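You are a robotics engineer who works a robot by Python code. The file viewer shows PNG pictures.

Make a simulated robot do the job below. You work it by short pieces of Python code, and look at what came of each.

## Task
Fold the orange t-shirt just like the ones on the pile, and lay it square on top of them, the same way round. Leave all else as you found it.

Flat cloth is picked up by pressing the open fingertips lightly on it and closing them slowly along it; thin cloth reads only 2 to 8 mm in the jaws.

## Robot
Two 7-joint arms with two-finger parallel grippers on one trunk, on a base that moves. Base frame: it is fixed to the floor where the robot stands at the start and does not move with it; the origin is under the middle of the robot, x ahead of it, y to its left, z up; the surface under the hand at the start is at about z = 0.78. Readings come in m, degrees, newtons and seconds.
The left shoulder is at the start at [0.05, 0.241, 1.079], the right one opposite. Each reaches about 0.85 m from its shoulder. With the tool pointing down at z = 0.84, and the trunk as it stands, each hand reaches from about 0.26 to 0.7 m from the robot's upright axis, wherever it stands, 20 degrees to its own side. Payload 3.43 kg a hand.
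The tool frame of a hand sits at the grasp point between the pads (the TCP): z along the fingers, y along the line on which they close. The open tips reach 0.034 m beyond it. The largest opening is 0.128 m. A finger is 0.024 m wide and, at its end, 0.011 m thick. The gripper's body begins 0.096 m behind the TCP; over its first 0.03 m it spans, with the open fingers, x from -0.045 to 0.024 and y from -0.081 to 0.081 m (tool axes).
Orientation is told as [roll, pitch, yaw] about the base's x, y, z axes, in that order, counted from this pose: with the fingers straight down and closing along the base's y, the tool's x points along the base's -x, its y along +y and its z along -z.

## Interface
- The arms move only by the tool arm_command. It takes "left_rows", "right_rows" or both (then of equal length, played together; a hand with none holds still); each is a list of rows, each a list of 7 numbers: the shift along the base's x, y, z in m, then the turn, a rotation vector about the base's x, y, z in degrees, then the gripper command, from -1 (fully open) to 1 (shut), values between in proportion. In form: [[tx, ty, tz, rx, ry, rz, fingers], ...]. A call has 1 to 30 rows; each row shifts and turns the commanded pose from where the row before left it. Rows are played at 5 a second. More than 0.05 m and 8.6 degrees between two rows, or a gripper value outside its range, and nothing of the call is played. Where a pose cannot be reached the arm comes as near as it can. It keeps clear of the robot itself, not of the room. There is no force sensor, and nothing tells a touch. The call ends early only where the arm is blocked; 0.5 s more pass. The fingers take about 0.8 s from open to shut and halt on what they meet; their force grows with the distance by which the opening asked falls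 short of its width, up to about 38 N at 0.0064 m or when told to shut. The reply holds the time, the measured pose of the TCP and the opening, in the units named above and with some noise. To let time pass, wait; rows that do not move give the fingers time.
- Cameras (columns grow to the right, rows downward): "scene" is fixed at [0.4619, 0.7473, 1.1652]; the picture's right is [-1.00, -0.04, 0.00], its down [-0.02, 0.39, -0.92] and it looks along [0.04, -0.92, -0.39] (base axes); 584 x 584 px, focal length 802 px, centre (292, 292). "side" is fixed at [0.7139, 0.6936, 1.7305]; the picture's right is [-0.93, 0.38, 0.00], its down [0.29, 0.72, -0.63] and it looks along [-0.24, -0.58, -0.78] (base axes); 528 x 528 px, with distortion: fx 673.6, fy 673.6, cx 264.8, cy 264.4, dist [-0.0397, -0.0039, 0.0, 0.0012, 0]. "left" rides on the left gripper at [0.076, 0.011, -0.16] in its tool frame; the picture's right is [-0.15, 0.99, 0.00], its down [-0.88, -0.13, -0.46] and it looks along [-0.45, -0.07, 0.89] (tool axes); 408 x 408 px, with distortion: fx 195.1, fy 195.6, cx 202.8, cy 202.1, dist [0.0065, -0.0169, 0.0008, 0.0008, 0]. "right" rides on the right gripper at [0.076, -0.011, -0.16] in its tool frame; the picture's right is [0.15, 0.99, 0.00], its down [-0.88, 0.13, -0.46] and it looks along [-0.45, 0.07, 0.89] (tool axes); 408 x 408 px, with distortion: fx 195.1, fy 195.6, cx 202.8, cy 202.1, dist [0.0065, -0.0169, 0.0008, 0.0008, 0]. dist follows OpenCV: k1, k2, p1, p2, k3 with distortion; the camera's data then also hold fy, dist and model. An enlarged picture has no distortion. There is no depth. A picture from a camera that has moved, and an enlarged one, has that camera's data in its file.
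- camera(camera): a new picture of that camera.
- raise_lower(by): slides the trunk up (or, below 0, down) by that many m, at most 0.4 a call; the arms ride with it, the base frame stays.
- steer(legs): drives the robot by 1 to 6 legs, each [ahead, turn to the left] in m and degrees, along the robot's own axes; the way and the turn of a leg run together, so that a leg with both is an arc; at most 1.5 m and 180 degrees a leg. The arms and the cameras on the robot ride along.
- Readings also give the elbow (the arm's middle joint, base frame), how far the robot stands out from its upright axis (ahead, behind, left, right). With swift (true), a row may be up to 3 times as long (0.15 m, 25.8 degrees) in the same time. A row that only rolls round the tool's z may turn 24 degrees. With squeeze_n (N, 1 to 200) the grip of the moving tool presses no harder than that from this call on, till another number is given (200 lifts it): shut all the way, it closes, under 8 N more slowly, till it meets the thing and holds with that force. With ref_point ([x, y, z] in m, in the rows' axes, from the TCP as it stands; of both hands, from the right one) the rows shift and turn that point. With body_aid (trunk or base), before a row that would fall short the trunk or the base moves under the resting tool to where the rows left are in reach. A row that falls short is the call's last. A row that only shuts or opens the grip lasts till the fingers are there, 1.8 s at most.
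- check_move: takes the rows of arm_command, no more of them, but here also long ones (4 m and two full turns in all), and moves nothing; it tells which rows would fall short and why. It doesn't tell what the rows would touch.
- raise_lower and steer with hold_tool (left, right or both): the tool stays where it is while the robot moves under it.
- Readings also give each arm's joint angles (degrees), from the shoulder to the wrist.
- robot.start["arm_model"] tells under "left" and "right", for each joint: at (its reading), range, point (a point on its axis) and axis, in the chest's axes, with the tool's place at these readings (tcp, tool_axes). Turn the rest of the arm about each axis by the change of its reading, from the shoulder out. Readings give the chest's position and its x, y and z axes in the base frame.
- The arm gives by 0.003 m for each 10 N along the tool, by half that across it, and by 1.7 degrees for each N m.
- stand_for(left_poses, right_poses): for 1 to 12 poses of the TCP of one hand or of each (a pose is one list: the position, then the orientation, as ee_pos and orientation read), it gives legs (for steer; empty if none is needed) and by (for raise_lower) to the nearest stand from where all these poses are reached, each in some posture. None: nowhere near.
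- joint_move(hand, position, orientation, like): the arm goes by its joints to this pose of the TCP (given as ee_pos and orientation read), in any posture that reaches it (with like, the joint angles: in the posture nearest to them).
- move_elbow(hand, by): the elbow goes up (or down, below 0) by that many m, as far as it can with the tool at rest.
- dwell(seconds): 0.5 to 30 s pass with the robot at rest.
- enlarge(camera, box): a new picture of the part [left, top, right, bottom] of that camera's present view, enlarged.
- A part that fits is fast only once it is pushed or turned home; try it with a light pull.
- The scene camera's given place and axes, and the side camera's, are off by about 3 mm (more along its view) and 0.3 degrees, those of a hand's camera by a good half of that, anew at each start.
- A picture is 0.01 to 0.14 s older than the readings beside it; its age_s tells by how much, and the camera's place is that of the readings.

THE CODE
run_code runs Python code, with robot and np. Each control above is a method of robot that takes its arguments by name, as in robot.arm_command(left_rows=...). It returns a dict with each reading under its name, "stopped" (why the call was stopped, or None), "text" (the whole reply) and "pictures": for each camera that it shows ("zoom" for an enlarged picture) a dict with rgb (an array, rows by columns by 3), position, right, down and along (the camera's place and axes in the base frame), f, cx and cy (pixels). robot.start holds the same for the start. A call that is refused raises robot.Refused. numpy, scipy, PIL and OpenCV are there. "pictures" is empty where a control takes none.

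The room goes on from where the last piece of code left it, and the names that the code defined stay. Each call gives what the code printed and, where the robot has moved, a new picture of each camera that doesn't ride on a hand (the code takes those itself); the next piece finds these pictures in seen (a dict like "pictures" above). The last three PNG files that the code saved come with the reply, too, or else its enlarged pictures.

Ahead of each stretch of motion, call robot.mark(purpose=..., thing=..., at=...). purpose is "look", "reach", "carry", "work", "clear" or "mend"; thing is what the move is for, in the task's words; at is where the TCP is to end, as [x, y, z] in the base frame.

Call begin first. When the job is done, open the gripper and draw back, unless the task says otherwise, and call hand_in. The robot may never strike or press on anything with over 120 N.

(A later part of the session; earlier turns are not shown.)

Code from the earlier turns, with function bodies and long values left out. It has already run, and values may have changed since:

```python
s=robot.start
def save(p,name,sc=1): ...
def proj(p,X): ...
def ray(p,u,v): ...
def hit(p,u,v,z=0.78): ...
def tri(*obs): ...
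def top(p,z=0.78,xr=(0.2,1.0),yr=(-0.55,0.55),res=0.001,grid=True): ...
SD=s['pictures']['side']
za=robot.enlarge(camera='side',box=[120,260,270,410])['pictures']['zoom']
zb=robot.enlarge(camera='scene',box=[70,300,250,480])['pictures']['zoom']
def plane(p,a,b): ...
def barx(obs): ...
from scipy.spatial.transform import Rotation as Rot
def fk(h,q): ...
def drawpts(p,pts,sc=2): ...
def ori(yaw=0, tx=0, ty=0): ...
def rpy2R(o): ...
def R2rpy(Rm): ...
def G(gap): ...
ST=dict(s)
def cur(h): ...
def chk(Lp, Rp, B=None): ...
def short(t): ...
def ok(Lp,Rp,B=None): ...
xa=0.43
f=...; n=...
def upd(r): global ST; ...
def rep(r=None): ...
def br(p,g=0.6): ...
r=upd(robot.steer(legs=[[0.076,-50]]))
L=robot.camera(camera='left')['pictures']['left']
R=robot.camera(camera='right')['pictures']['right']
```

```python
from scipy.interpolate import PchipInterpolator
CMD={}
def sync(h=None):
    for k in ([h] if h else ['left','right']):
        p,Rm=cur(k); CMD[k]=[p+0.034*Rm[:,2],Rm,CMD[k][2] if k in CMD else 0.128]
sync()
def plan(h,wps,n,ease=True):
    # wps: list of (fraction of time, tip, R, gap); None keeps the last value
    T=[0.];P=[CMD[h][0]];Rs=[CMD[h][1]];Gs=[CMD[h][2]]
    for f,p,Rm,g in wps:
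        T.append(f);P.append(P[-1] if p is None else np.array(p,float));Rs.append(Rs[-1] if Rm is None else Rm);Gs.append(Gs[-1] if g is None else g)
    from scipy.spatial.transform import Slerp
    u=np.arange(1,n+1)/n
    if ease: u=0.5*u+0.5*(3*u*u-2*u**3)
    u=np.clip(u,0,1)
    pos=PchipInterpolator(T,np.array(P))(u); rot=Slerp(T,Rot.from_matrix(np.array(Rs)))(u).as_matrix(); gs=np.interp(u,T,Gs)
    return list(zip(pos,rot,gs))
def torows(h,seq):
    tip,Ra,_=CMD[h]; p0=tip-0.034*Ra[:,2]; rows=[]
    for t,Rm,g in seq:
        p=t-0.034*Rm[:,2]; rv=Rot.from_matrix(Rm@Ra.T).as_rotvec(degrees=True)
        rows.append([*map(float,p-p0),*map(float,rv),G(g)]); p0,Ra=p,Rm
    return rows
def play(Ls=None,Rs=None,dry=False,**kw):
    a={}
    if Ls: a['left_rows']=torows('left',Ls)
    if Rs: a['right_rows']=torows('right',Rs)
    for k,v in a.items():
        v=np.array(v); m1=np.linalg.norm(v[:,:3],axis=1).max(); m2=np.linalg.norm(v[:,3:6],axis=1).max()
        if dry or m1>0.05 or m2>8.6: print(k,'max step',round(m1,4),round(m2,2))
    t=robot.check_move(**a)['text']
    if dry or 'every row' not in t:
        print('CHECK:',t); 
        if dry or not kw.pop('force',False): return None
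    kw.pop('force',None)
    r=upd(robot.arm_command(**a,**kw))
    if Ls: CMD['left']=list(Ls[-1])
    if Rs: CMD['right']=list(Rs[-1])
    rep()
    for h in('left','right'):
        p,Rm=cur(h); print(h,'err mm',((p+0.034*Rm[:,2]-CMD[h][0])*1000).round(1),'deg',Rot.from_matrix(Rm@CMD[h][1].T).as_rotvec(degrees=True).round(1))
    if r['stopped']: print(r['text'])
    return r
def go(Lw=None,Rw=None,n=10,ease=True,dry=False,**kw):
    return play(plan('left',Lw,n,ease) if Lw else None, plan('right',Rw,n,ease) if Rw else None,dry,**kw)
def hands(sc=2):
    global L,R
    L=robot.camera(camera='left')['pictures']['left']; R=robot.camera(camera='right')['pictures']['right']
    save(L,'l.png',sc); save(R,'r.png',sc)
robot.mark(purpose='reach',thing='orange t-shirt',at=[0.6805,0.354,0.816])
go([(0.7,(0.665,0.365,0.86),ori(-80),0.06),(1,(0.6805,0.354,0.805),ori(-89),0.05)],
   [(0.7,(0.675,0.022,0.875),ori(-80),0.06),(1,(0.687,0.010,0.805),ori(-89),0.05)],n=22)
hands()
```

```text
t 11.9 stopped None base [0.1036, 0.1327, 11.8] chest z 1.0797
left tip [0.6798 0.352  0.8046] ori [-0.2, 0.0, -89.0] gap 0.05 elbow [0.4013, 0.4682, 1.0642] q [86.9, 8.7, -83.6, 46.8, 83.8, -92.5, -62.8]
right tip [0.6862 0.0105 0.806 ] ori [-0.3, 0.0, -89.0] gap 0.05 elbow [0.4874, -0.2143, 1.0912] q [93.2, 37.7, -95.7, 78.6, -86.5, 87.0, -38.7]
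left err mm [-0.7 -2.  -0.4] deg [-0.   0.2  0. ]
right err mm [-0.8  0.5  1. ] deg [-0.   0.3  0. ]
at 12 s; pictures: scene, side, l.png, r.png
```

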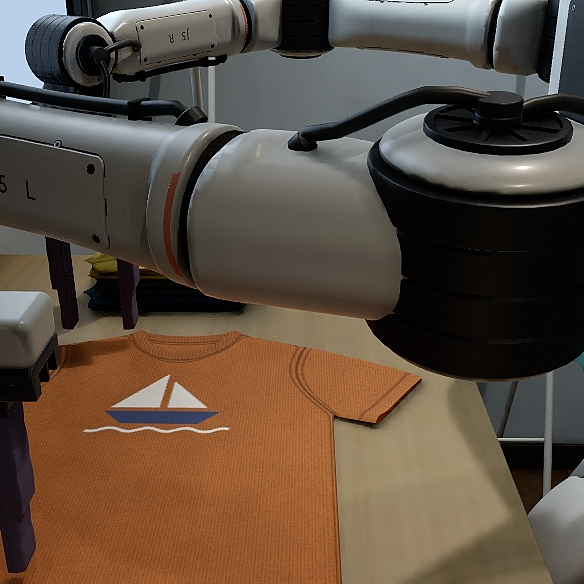

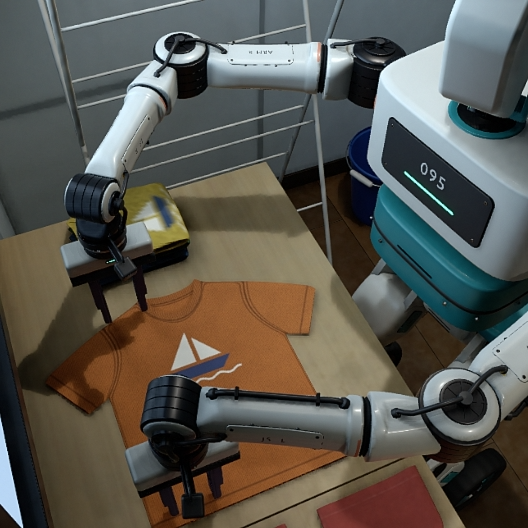

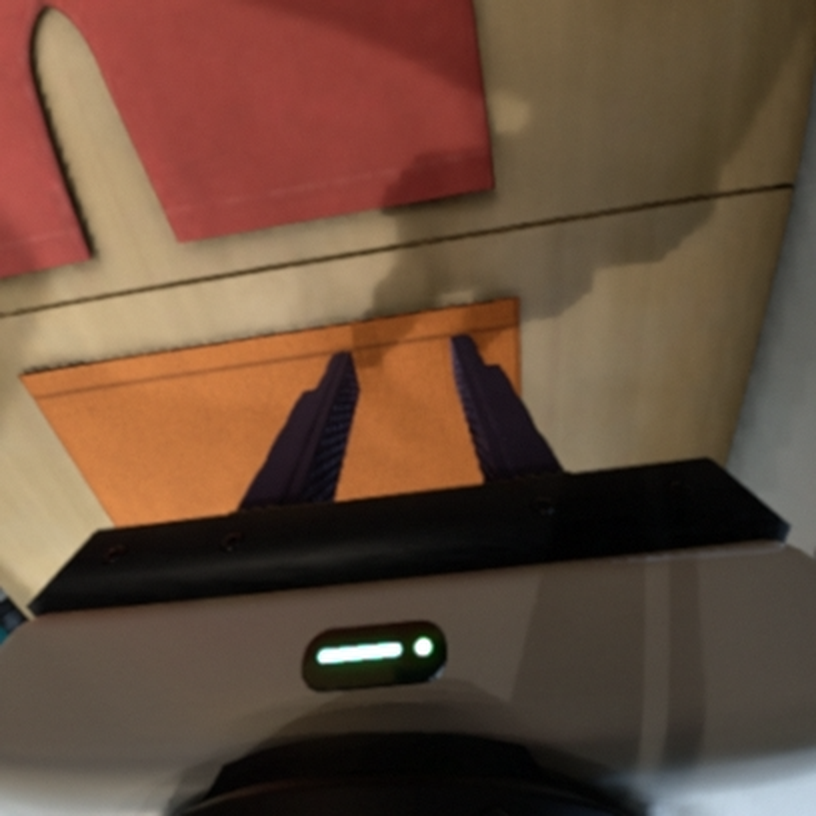

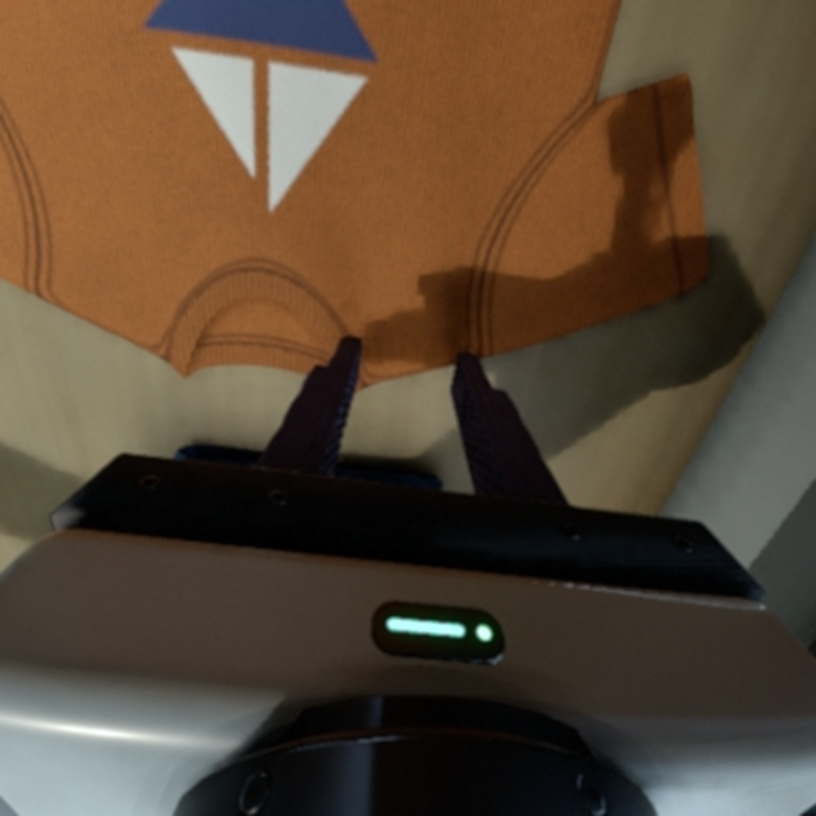

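```python
R0p=s['pictures']['right']; L0p=s['pictures']['left']
for z in (0.780,0.784):
    print(z,'hem near',hit(L,21/2,376/2,z).round(4),'hem far',hit(L,518/2,297/2,z).round(4))
    print('  sail tip',hit(R,271/2,213/2,z).round(4),'hull',hit(R,145/2,29/2,z).round(4),hit(R,377/2,62/2,z).round(4),'collar',hit(R,186/2,377/2,z).round(4),hit(R,362/2,388/2,z).round(4))
print('hem near tri',tri((L,21/2,376/2),(L0p,466/2,276/2)))
print('sail tri',tri((R,271/2,213/2),(za,226,254)), tri((R,377/2,62/2),(za,353/2,806/2)),tri((R,145/2,29/2),(za,771/2,654/2)))
print('sail tri',tri((R,271/2,213/2),(zb,649/2,481/2)))
a=top(L,z=0.784,xr=(0.42,0.87),yr=(0.25,0.45),res=0.0005); b=top(R,z=0.784,xr=(0.42,0.87),yr=(-0.08,0.2),res=0.0005)
save(np.hstack([a,b]),'t1.png')
```

```text
0.78 hem near [0.4428 0.367  0.78  ] hem far [0.7452 0.375  0.78  ]
  sail tip [0.6081 0.0721 0.78  ] hull [0.5518 0.1374 0.78  ] [0.6532 0.1402 0.78  ] collar [ 0.5574 -0.0275  0.78  ] [ 0.6647 -0.0171  0.78  ]
0.784 hem near [0.4473 0.3681 0.784 ] hem far [0.7442 0.376  0.784 ]
  sail tip [0.6093 0.0724 0.784 ] hull [0.5541 0.1365 0.784 ] [0.6536 0.1392 0.784 ] collar [ 0.5596 -0.0254  0.784 ] [ 0.6649 -0.0152  0.784 ]
hem near tri (array([0.44555162, 0.36698585, 0.78224839]), [0.0007, 0.0007])
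sail tri (array([0.60813509, 0.07185208, 0.78808007]), [0.0025, 0.0025]) (array([0.65256995, 0.13841602, 0.78705573]), [0.0014, 0.0014]) (array([0.55110215, 0.13583727, 0.78341954]), [0.0026, 0.0026])
sail tri (array([0.60914874, 0.07213401, 0.78694503]), [0.0011, 0.0011])
at 12 s; pictures: t1.png
```

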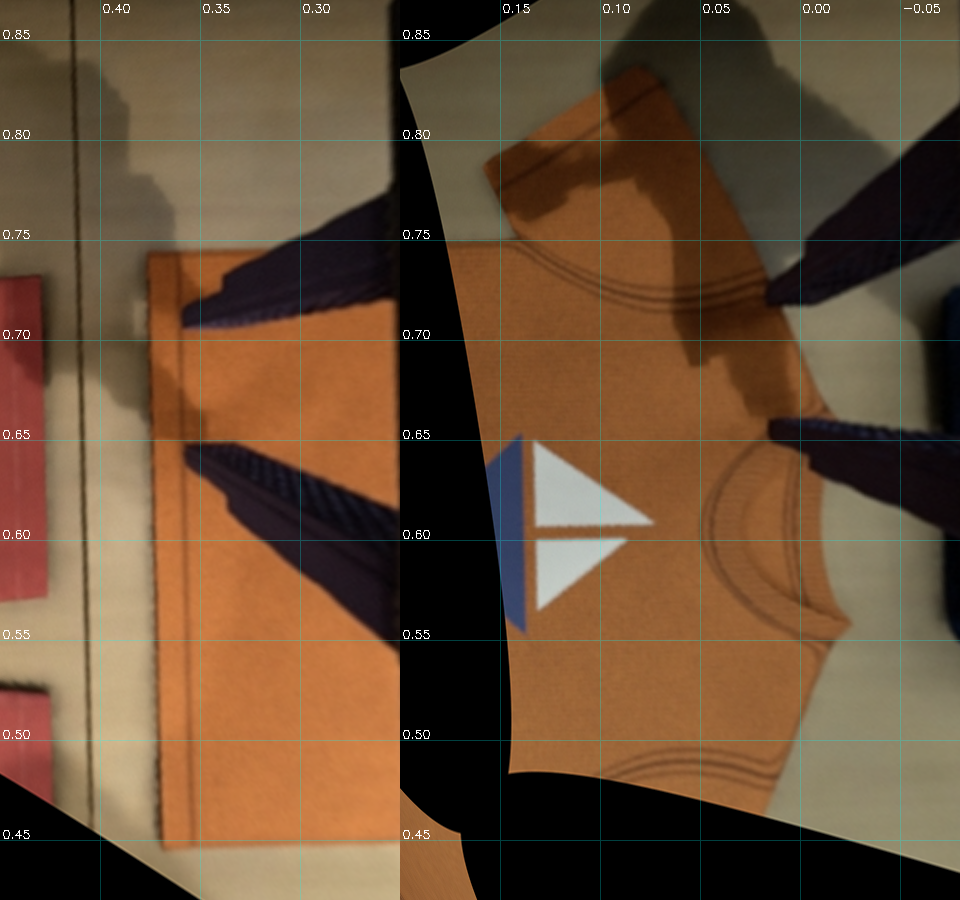

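```python
robot.mark(purpose='reach',thing='orange t-shirt',at=[0.6805,0.358,0.814])
go([(0.5,(0.681,0.360,0.789),None,None),(1,(0.681,0.360,0.7795),None,None)],
   [(0.5,(0.6895,0.0155,0.788),None,None),(1,(0.6895,0.0155,0.7785),None,None)],n=6)
def zoomh(h,box=(130,110,280,260),name=None,sc=2,g=0.7):
    z=robot.enlarge(camera=h,box=list(box))['pictures']['zoom']; save(br(z,g),name or ('z_%s.png'%h),sc); return z
zoomh('left'); zoomh('right')
```

```text
t 13.5 stopped None base [0.1036, 0.1327, 11.8] chest z 1.0784
left tip [0.682  0.3584 0.7837] ori [0.1, 0.0, -89.1] gap 0.05 elbow [0.402, 0.4678, 1.0533] q [84.8, 9.2, -83.8, 46.3, 82.6, -90.3, -63.8]
right tip [0.6898 0.0168 0.7825] ori [-0.2, 0.1, -89.0] gap 0.05 elbow [0.4928, -0.2047, 1.0845] q [91.8, 36.2, -98.0, 76.9, -86.7, 83.7, -38.9]
left err mm [ 1.  -1.6  4.2] deg [ 0.  -0.1 -0.1]
right err mm [0.3 1.3 4. ] deg [0.1 0.2 0. ]
at 14 s; pictures: scene, side, z_left.png, z_right.png
```

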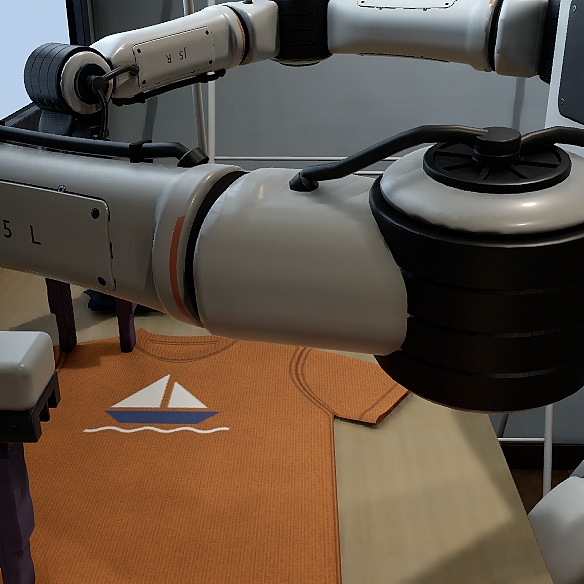

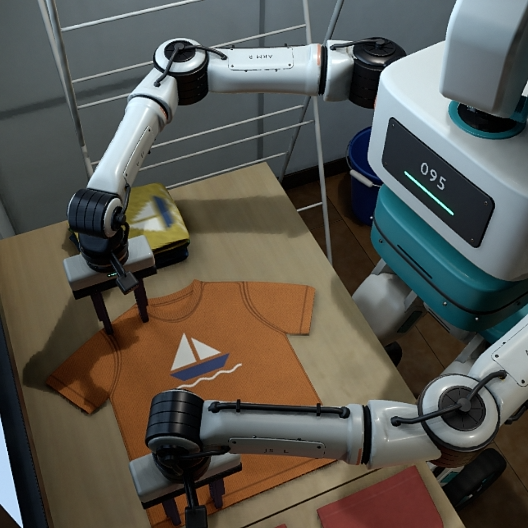

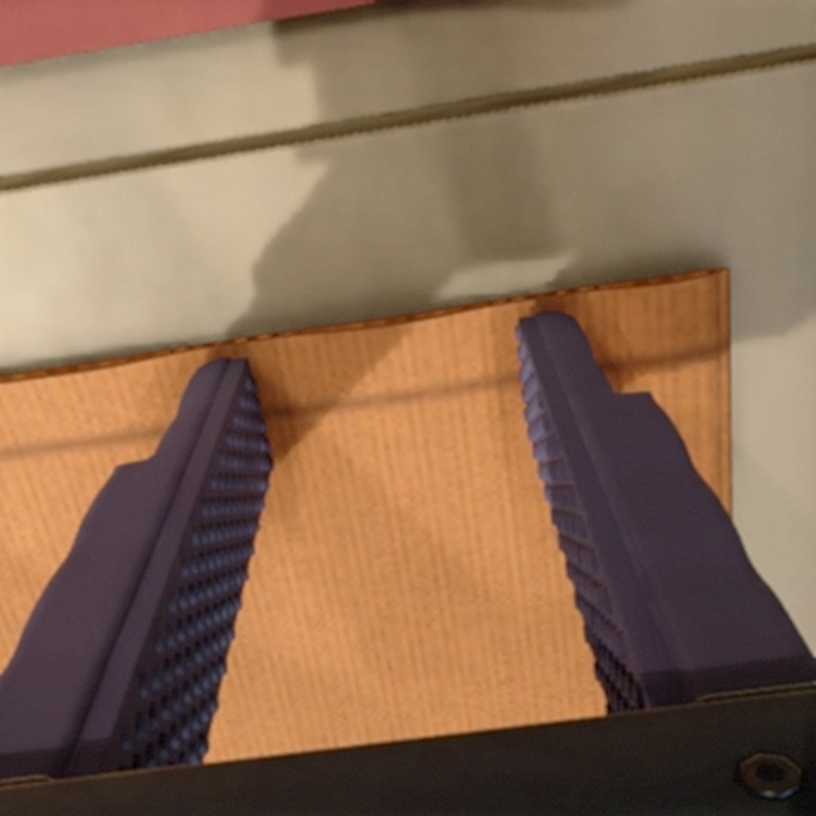

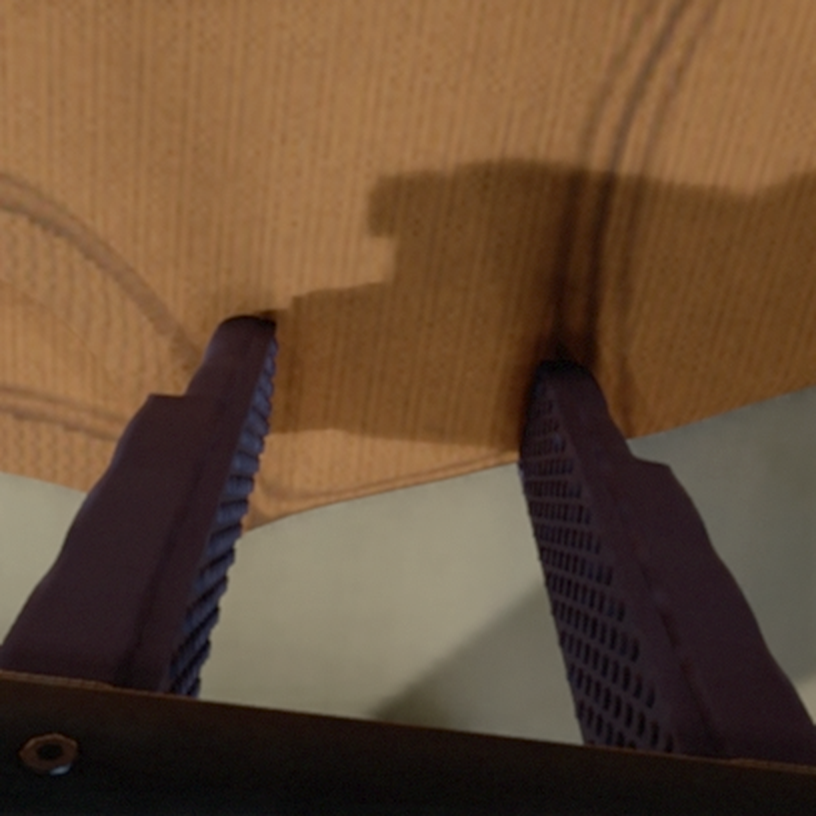

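```python
robot.mark(purpose='reach',thing='orange t-shirt',at=[0.681,0.359,0.816])
pl=CMD['left'][0]+[0,0,0.002]; pr=CMD['right'][0]+[0,0,0.0012]
go([(0.1,pl,None,0.046),(0.85,pl,None,0.0),(1,pl,None,0.0)],[(0.1,pr,None,0.046),(0.85,pr,None,0.0),(1,pr,None,0.0)],n=12,ease=False)
zoomh('left'); zoomh('right');
```

```text
t 18.3 stopped None base [0.1036, 0.1327, 11.8] chest z 1.0783
left tip [0.6818 0.3588 0.7841] ori [0.2, -0.2, -89.1] gap 0.0031 elbow [0.4031, 0.4702, 1.0529] q [84.7, 9.5, -83.5, 46.7, 82.6, -90.4, -63.8]
right tip [0.6892 0.0167 0.7828] ori [-0.3, 0.1, -88.9] gap 0.0036 elbow [0.4912, -0.2077, 1.0834] q [91.8, 36.4, -97.9, 77.1, -86.7, 83.8, -39.0]
left err mm [ 0.8 -1.2  2.6] deg [-0.2 -0.2 -0.1]
right err mm [-0.3  1.2  3.1] deg [0.1 0.3 0.1]
at 18 s; pictures: scene, side, z_left.png, z_right.png
```

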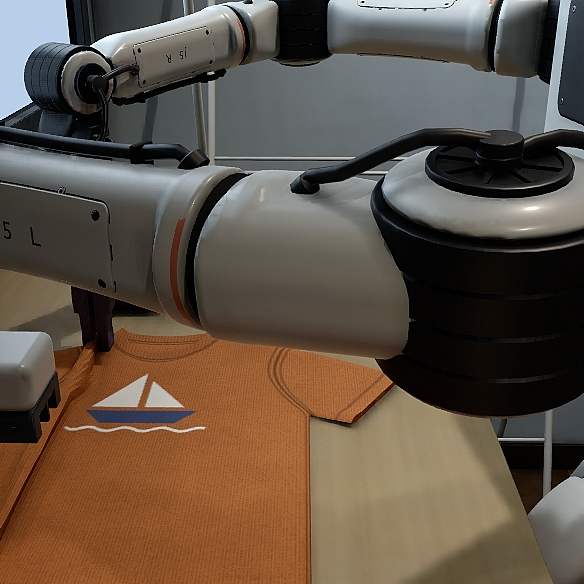

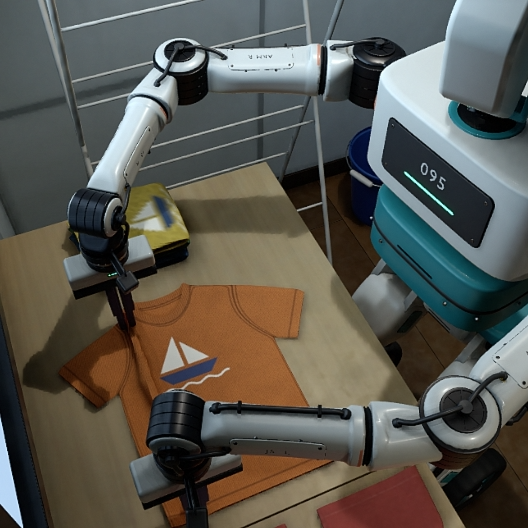

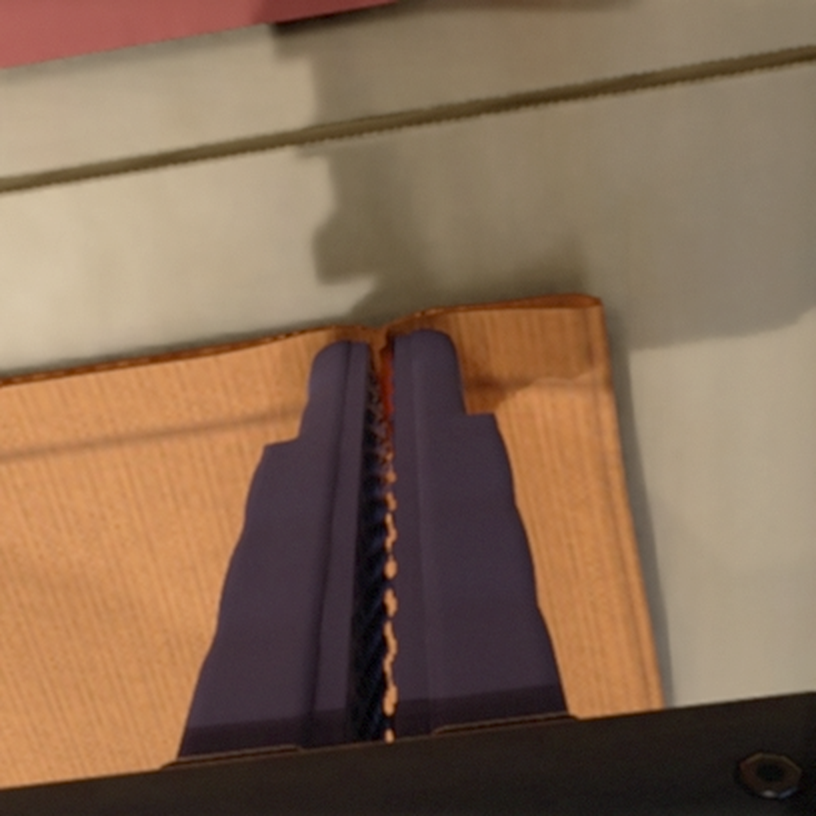

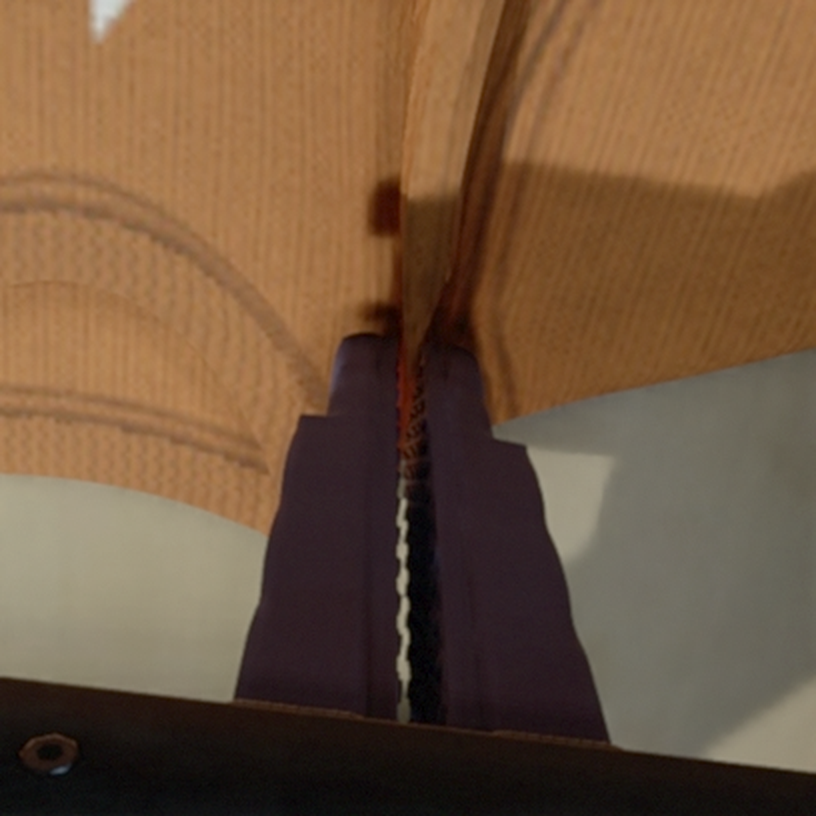

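```python
robot.mark(purpose='work',thing='orange t-shirt',at=[0.73,0.36,1.13])
go([(1,(0.690,0.361,0.90),ori(-89,10),0)],[(1,(0.6985,0.0155,0.899),ori(-89,10),0)],n=9)
zoomh('left',(90,60,320,290)); zoomh('right',(90,60,320,290));
z=robot.enlarge(camera='side',box=[60,300,288,528])['pictures']['zoom']; save(br(z,0.8),'z1.png',1.7)
```

```text
t 20.6 stopped None base [0.1036, 0.1327, 11.8] chest z 1.0789
left tip [0.6893 0.3605 0.8977] ori [10.0, -0.3, -89.2] gap 0.003 elbow [0.3868, 0.5072, 1.1058] q [94.2, 16.7, -80.1, 61.7, 82.9, -93.3, -56.3]
right tip [0.6981 0.0163 0.8986] ori [9.8, -0.1, -89.0] gap 0.0036 elbow [0.4771, -0.2266, 1.1348] q [103.0, 40.2, -93.7, 86.5, -88.6, 90.0, -33.5]
left err mm [-0.7 -0.5 -2.3] deg [-0.1 -0.  -0.2]
right err mm [-0.4  0.8 -0.4] deg [0.1 0.2 0. ]
at 21 s; pictures: scene, side, z_left.png, z_right.png, z1.png
```

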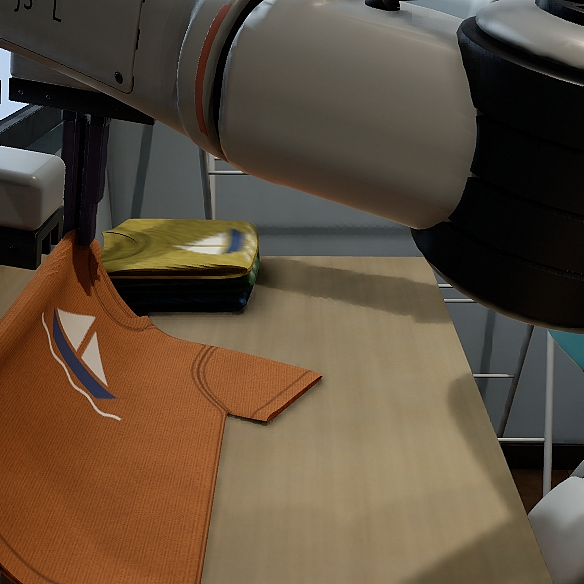

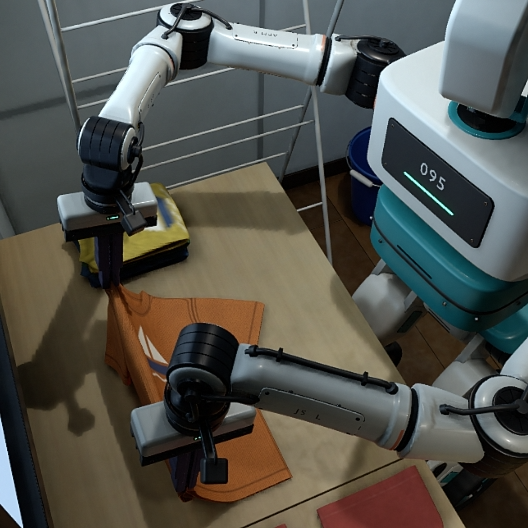

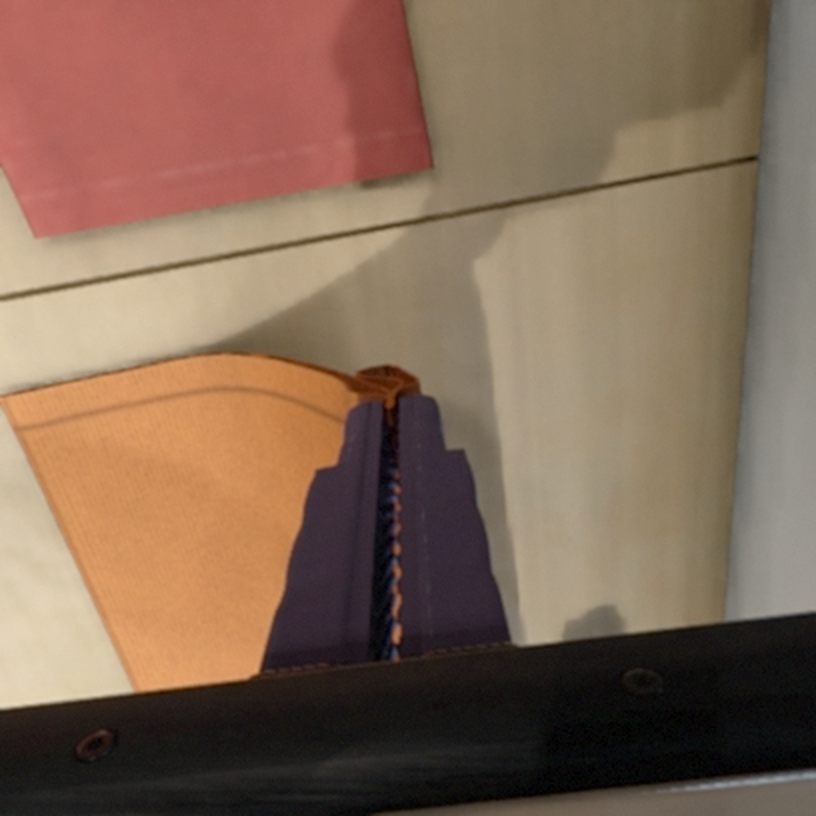

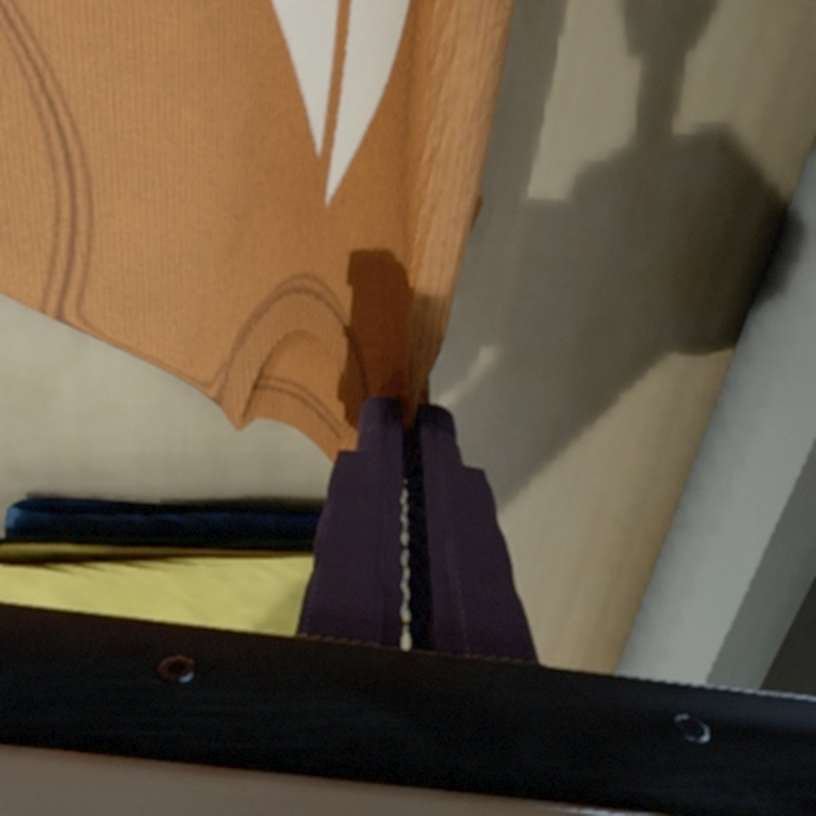

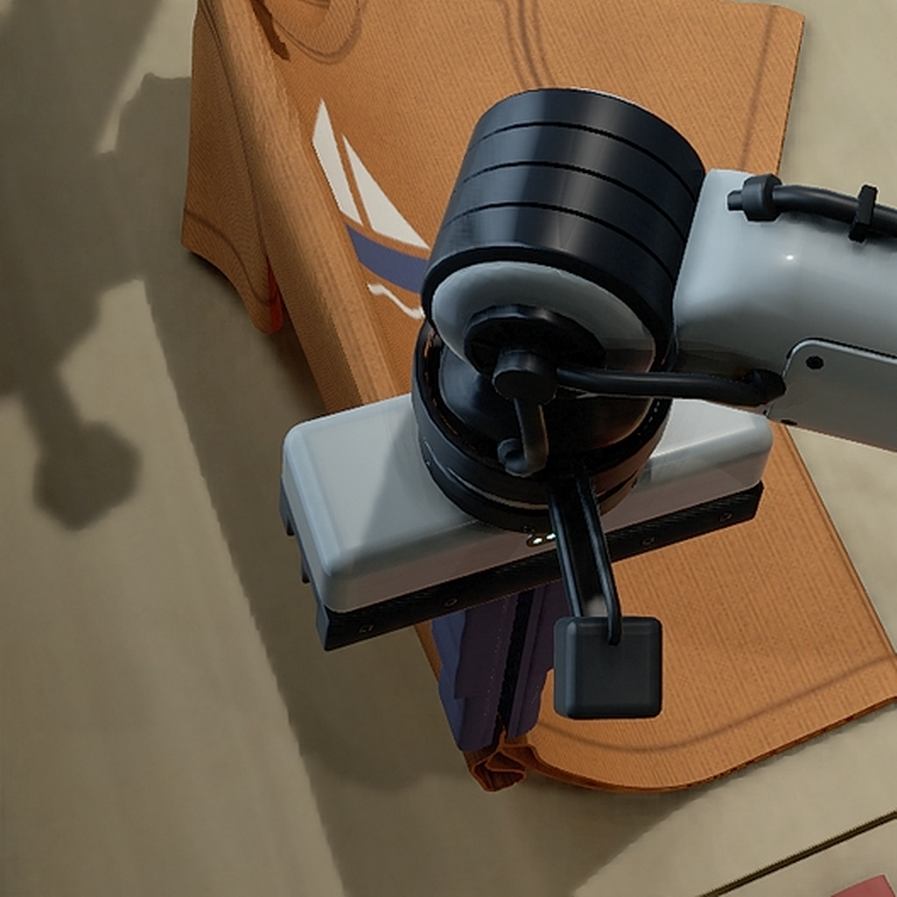

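```python
z=robot.enlarge(camera='side',box=[160,460,228,528])['pictures']['zoom']; save(br(z,0.6),'z1.png',1.8)
zoomh('left',(165,135,235,205),g=0.5);
```

```text
at 21 s; pictures: z1.png, z_left.png
```

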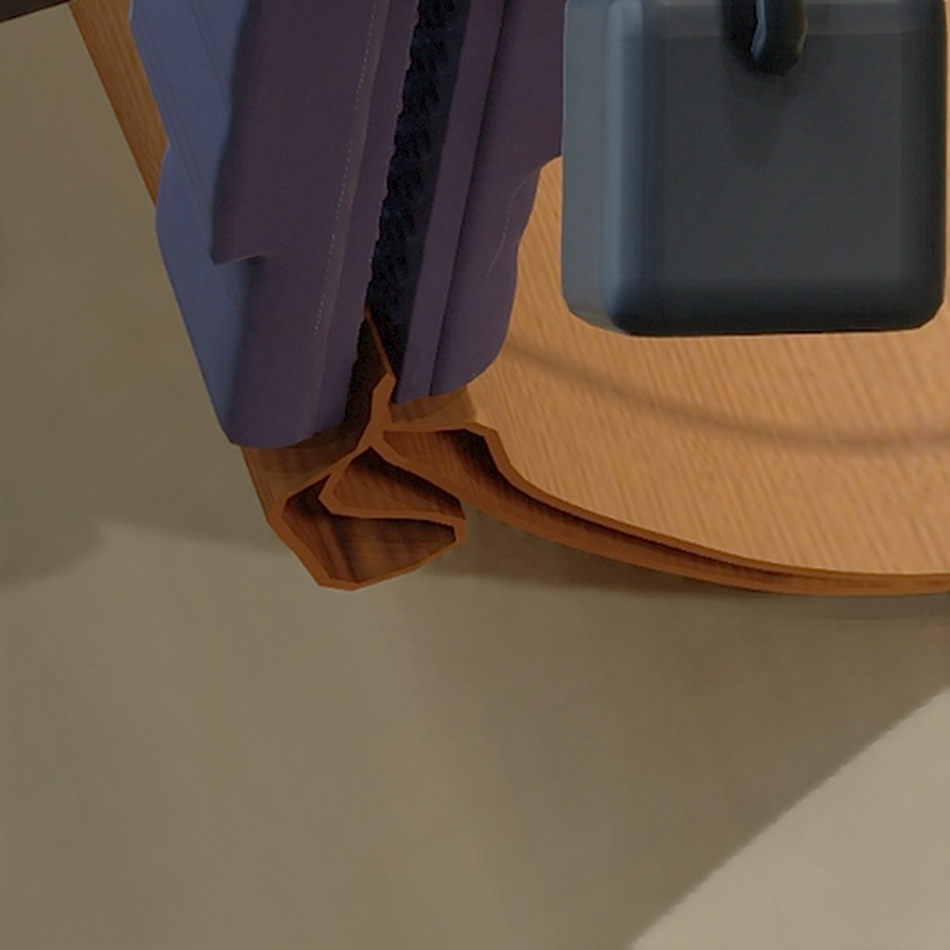

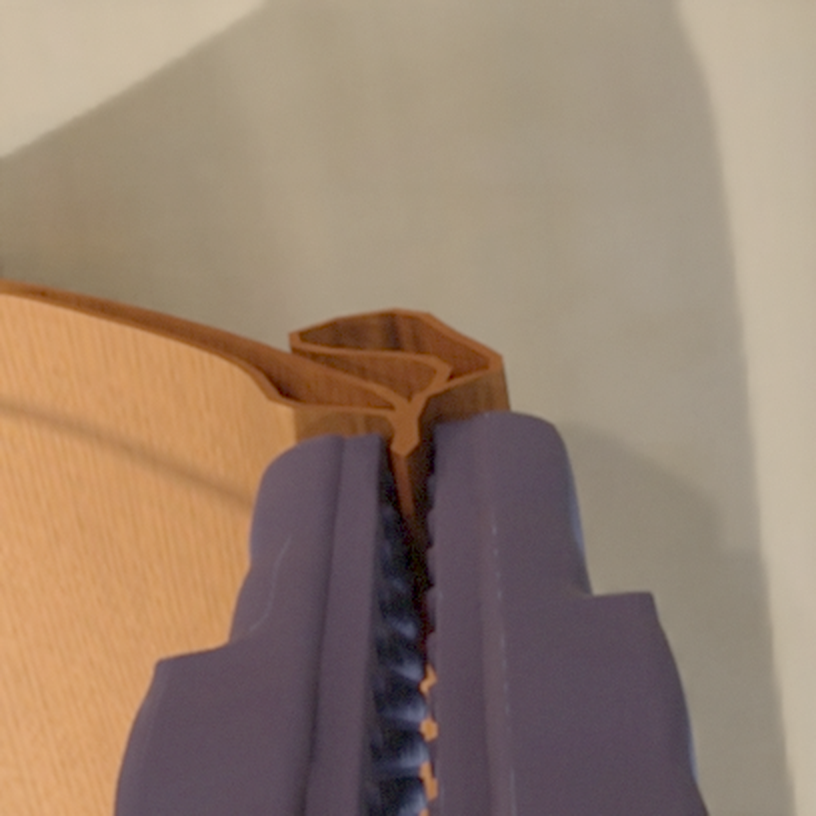

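```python
robot.mark(purpose='work',thing='orange t-shirt',at=[0.73,0.36,1.135])
go([(1,(0.752,0.361,1.108),ori(-90,35),0)],[(1,(0.752,0.0145,1.108),ori(-90,35),0)],n=15)
hands()
```

```text
t 24.8 stopped None base [0.1036, 0.1327, 11.8] chest z 1.0773
left tip [0.7519 0.3607 1.1097] ori [35.0, 0.2, -89.7] gap 0.003 elbow [0.3711, 0.4964, 1.1894] q [110.8, 15.5, -75.5, 58.3, 78.0, -87.8, -58.5]
right tip [0.7512 0.015  1.1082] ori [35.1, 0.2, -90.0] gap 0.0036 elbow [0.4533, -0.2203, 1.2079] q [120.6, 37.9, -88.3, 84.0, -97.5, 93.7, -34.4]
left err mm [-0.1 -0.3  1.7] deg [0.2 0.  0.3]
right err mm [-0.8  0.5  0.2] deg [ 0.2 -0.1 -0. ]
at 25 s; pictures: scene, side, l.png, r.png
```

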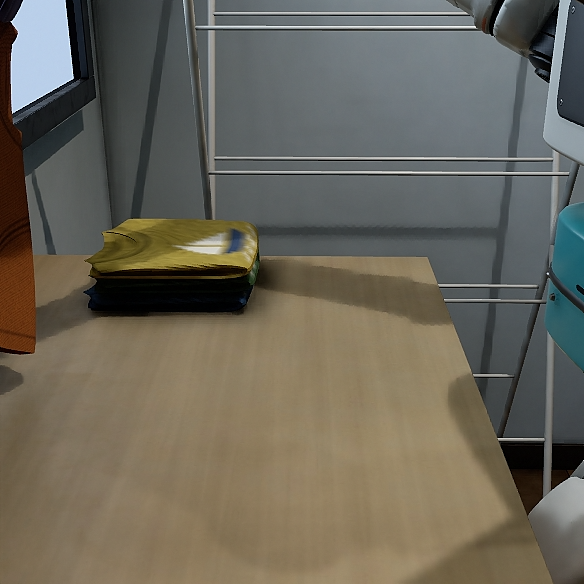

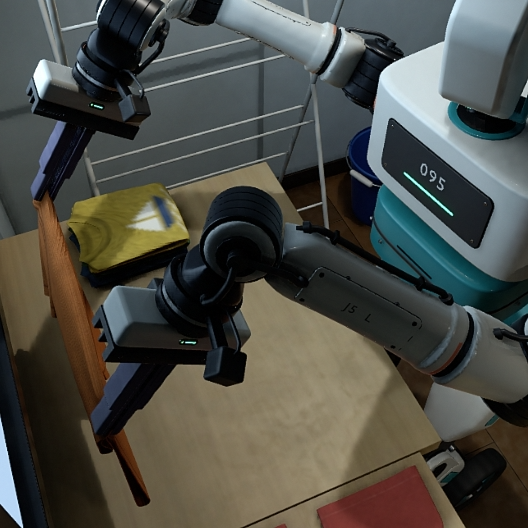

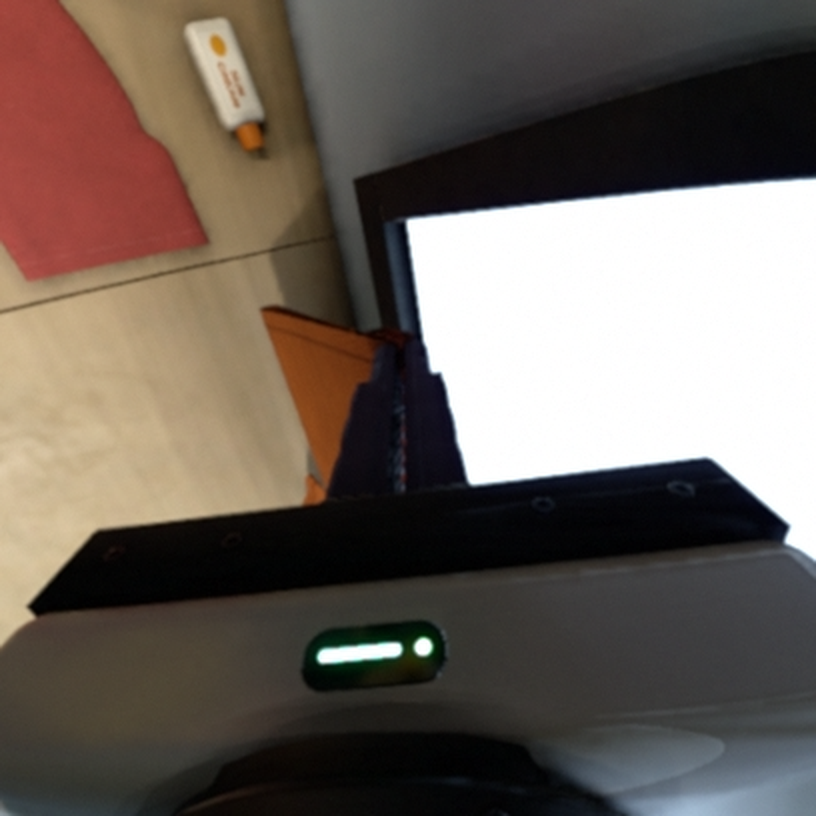

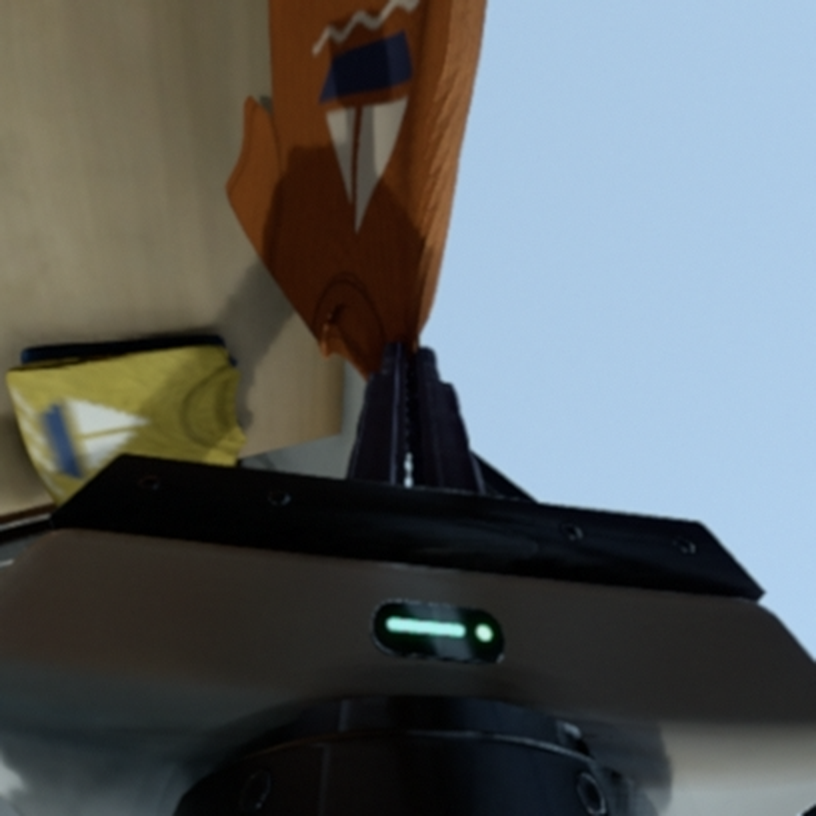

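```python
SC=seen['scene']; SD=seen['side']
print('sleeve tip',tri((SC,35,352),(R,227/2,190/2)))
print('hem corner',tri((SD,147,505),(L,262/2,309/2)))
z=robot.enlarge(camera='side',box=[0,180,200,528])['pictures']['zoom']; save(br(z,0.7),'z1.png',2)
z=robot.enlarge(camera='scene',box=[0,0,150,420])['pictures']['zoom']; save(br(z,0.7),'z2.png',1.6)
```

```text
sleeve tip (array([0.73464174, 0.07993787, 0.81286534]), [0.0004, 0.0004])
hem corner (array([0.73929822, 0.3675793 , 0.89105744]), [0.0011, 0.0011])
at 25 s; pictures: z1.png, z2.png
```

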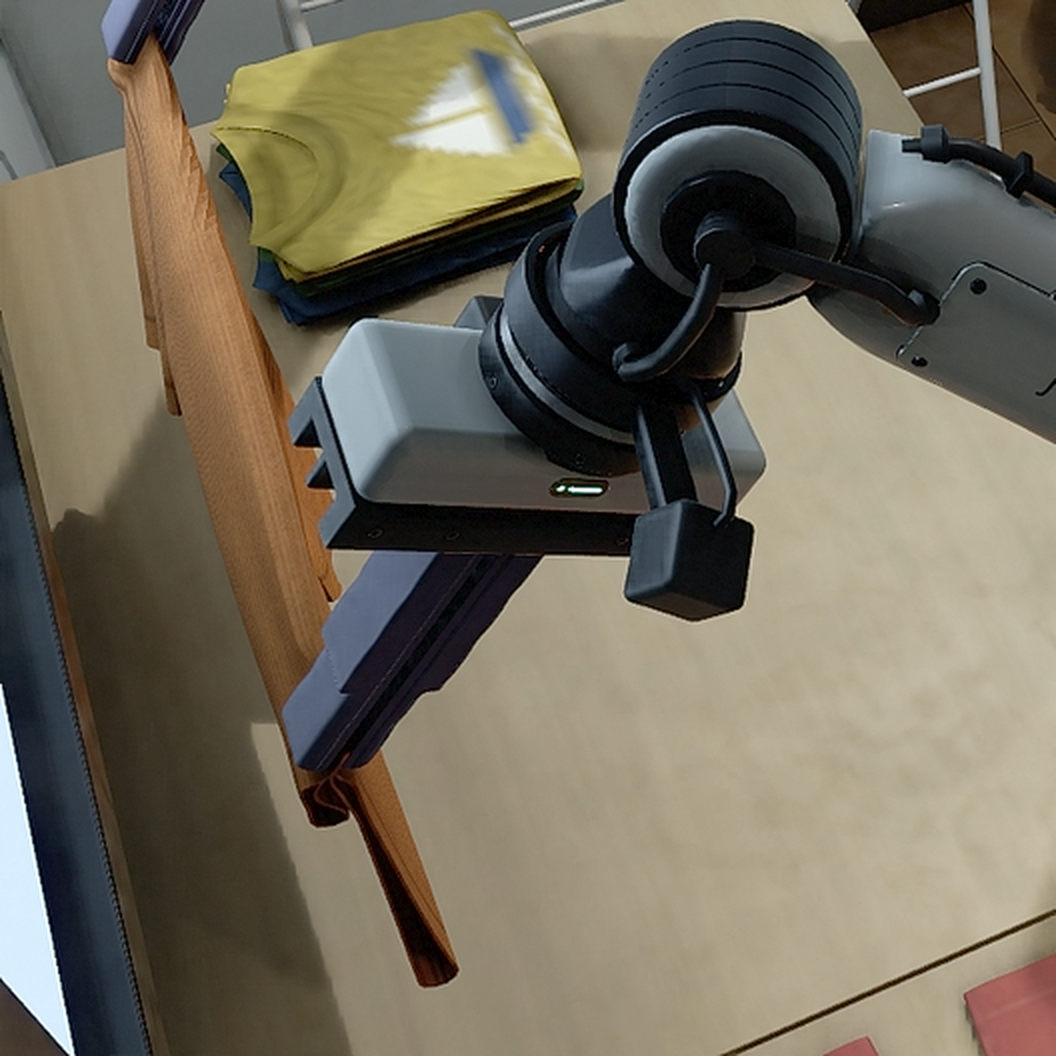

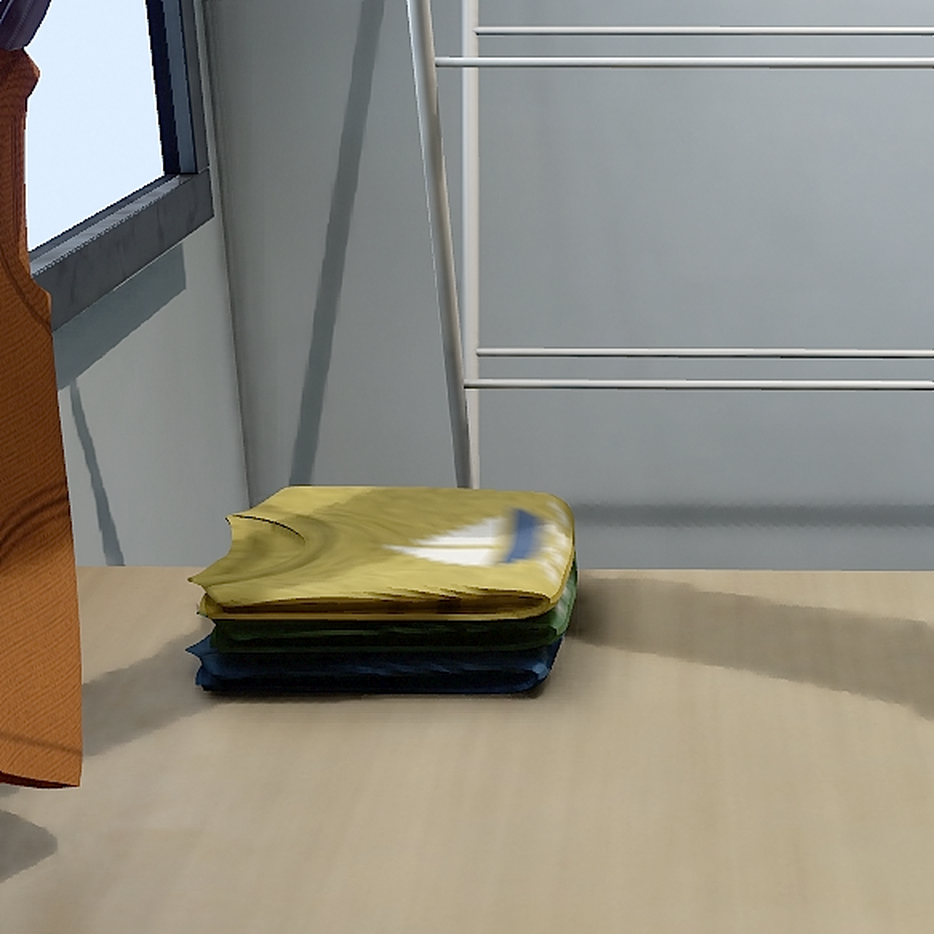

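```python
robot.mark(purpose='work',thing='orange t-shirt',at=[0.45,0.36,0.83])
def w(y): return [(0.2,(0.785,y,1.083),ori(-90,35),0),(0.4,(0.73,y,1.062),ori(-90,33),0),(1,(0.595,y,0.937),ori(-90,22),0)]
go(w(0.361),w(0.0145),n=20)
hands()
```

```text
t 30.0 stopped None base [0.1036, 0.1327, 11.8] chest z 1.0788
left tip [0.5948 0.3607 0.9354] ori [22.2, -0.1, -89.8] gap 0.003 elbow [0.3239, 0.5966, 1.116] q [97.4, 37.3, -79.4, 105.4, 81.1, -90.7, -33.8]
right tip [0.5958 0.0142 0.9369] ori [21.9, -0.1, -89.9] gap 0.0036 elbow [0.4415, -0.2795, 1.1558] q [111.5, 50.9, -92.3, 122.0, -92.6, 92.2, -8.1]
left err mm [-0.2 -0.3 -1.6] deg [-0.1 -0.2  0.2]
right err mm [ 0.8 -0.3 -0.1] deg [-0.1  0.1  0.1]
at 30 s; pictures: scene, side, l.png, r.png
```

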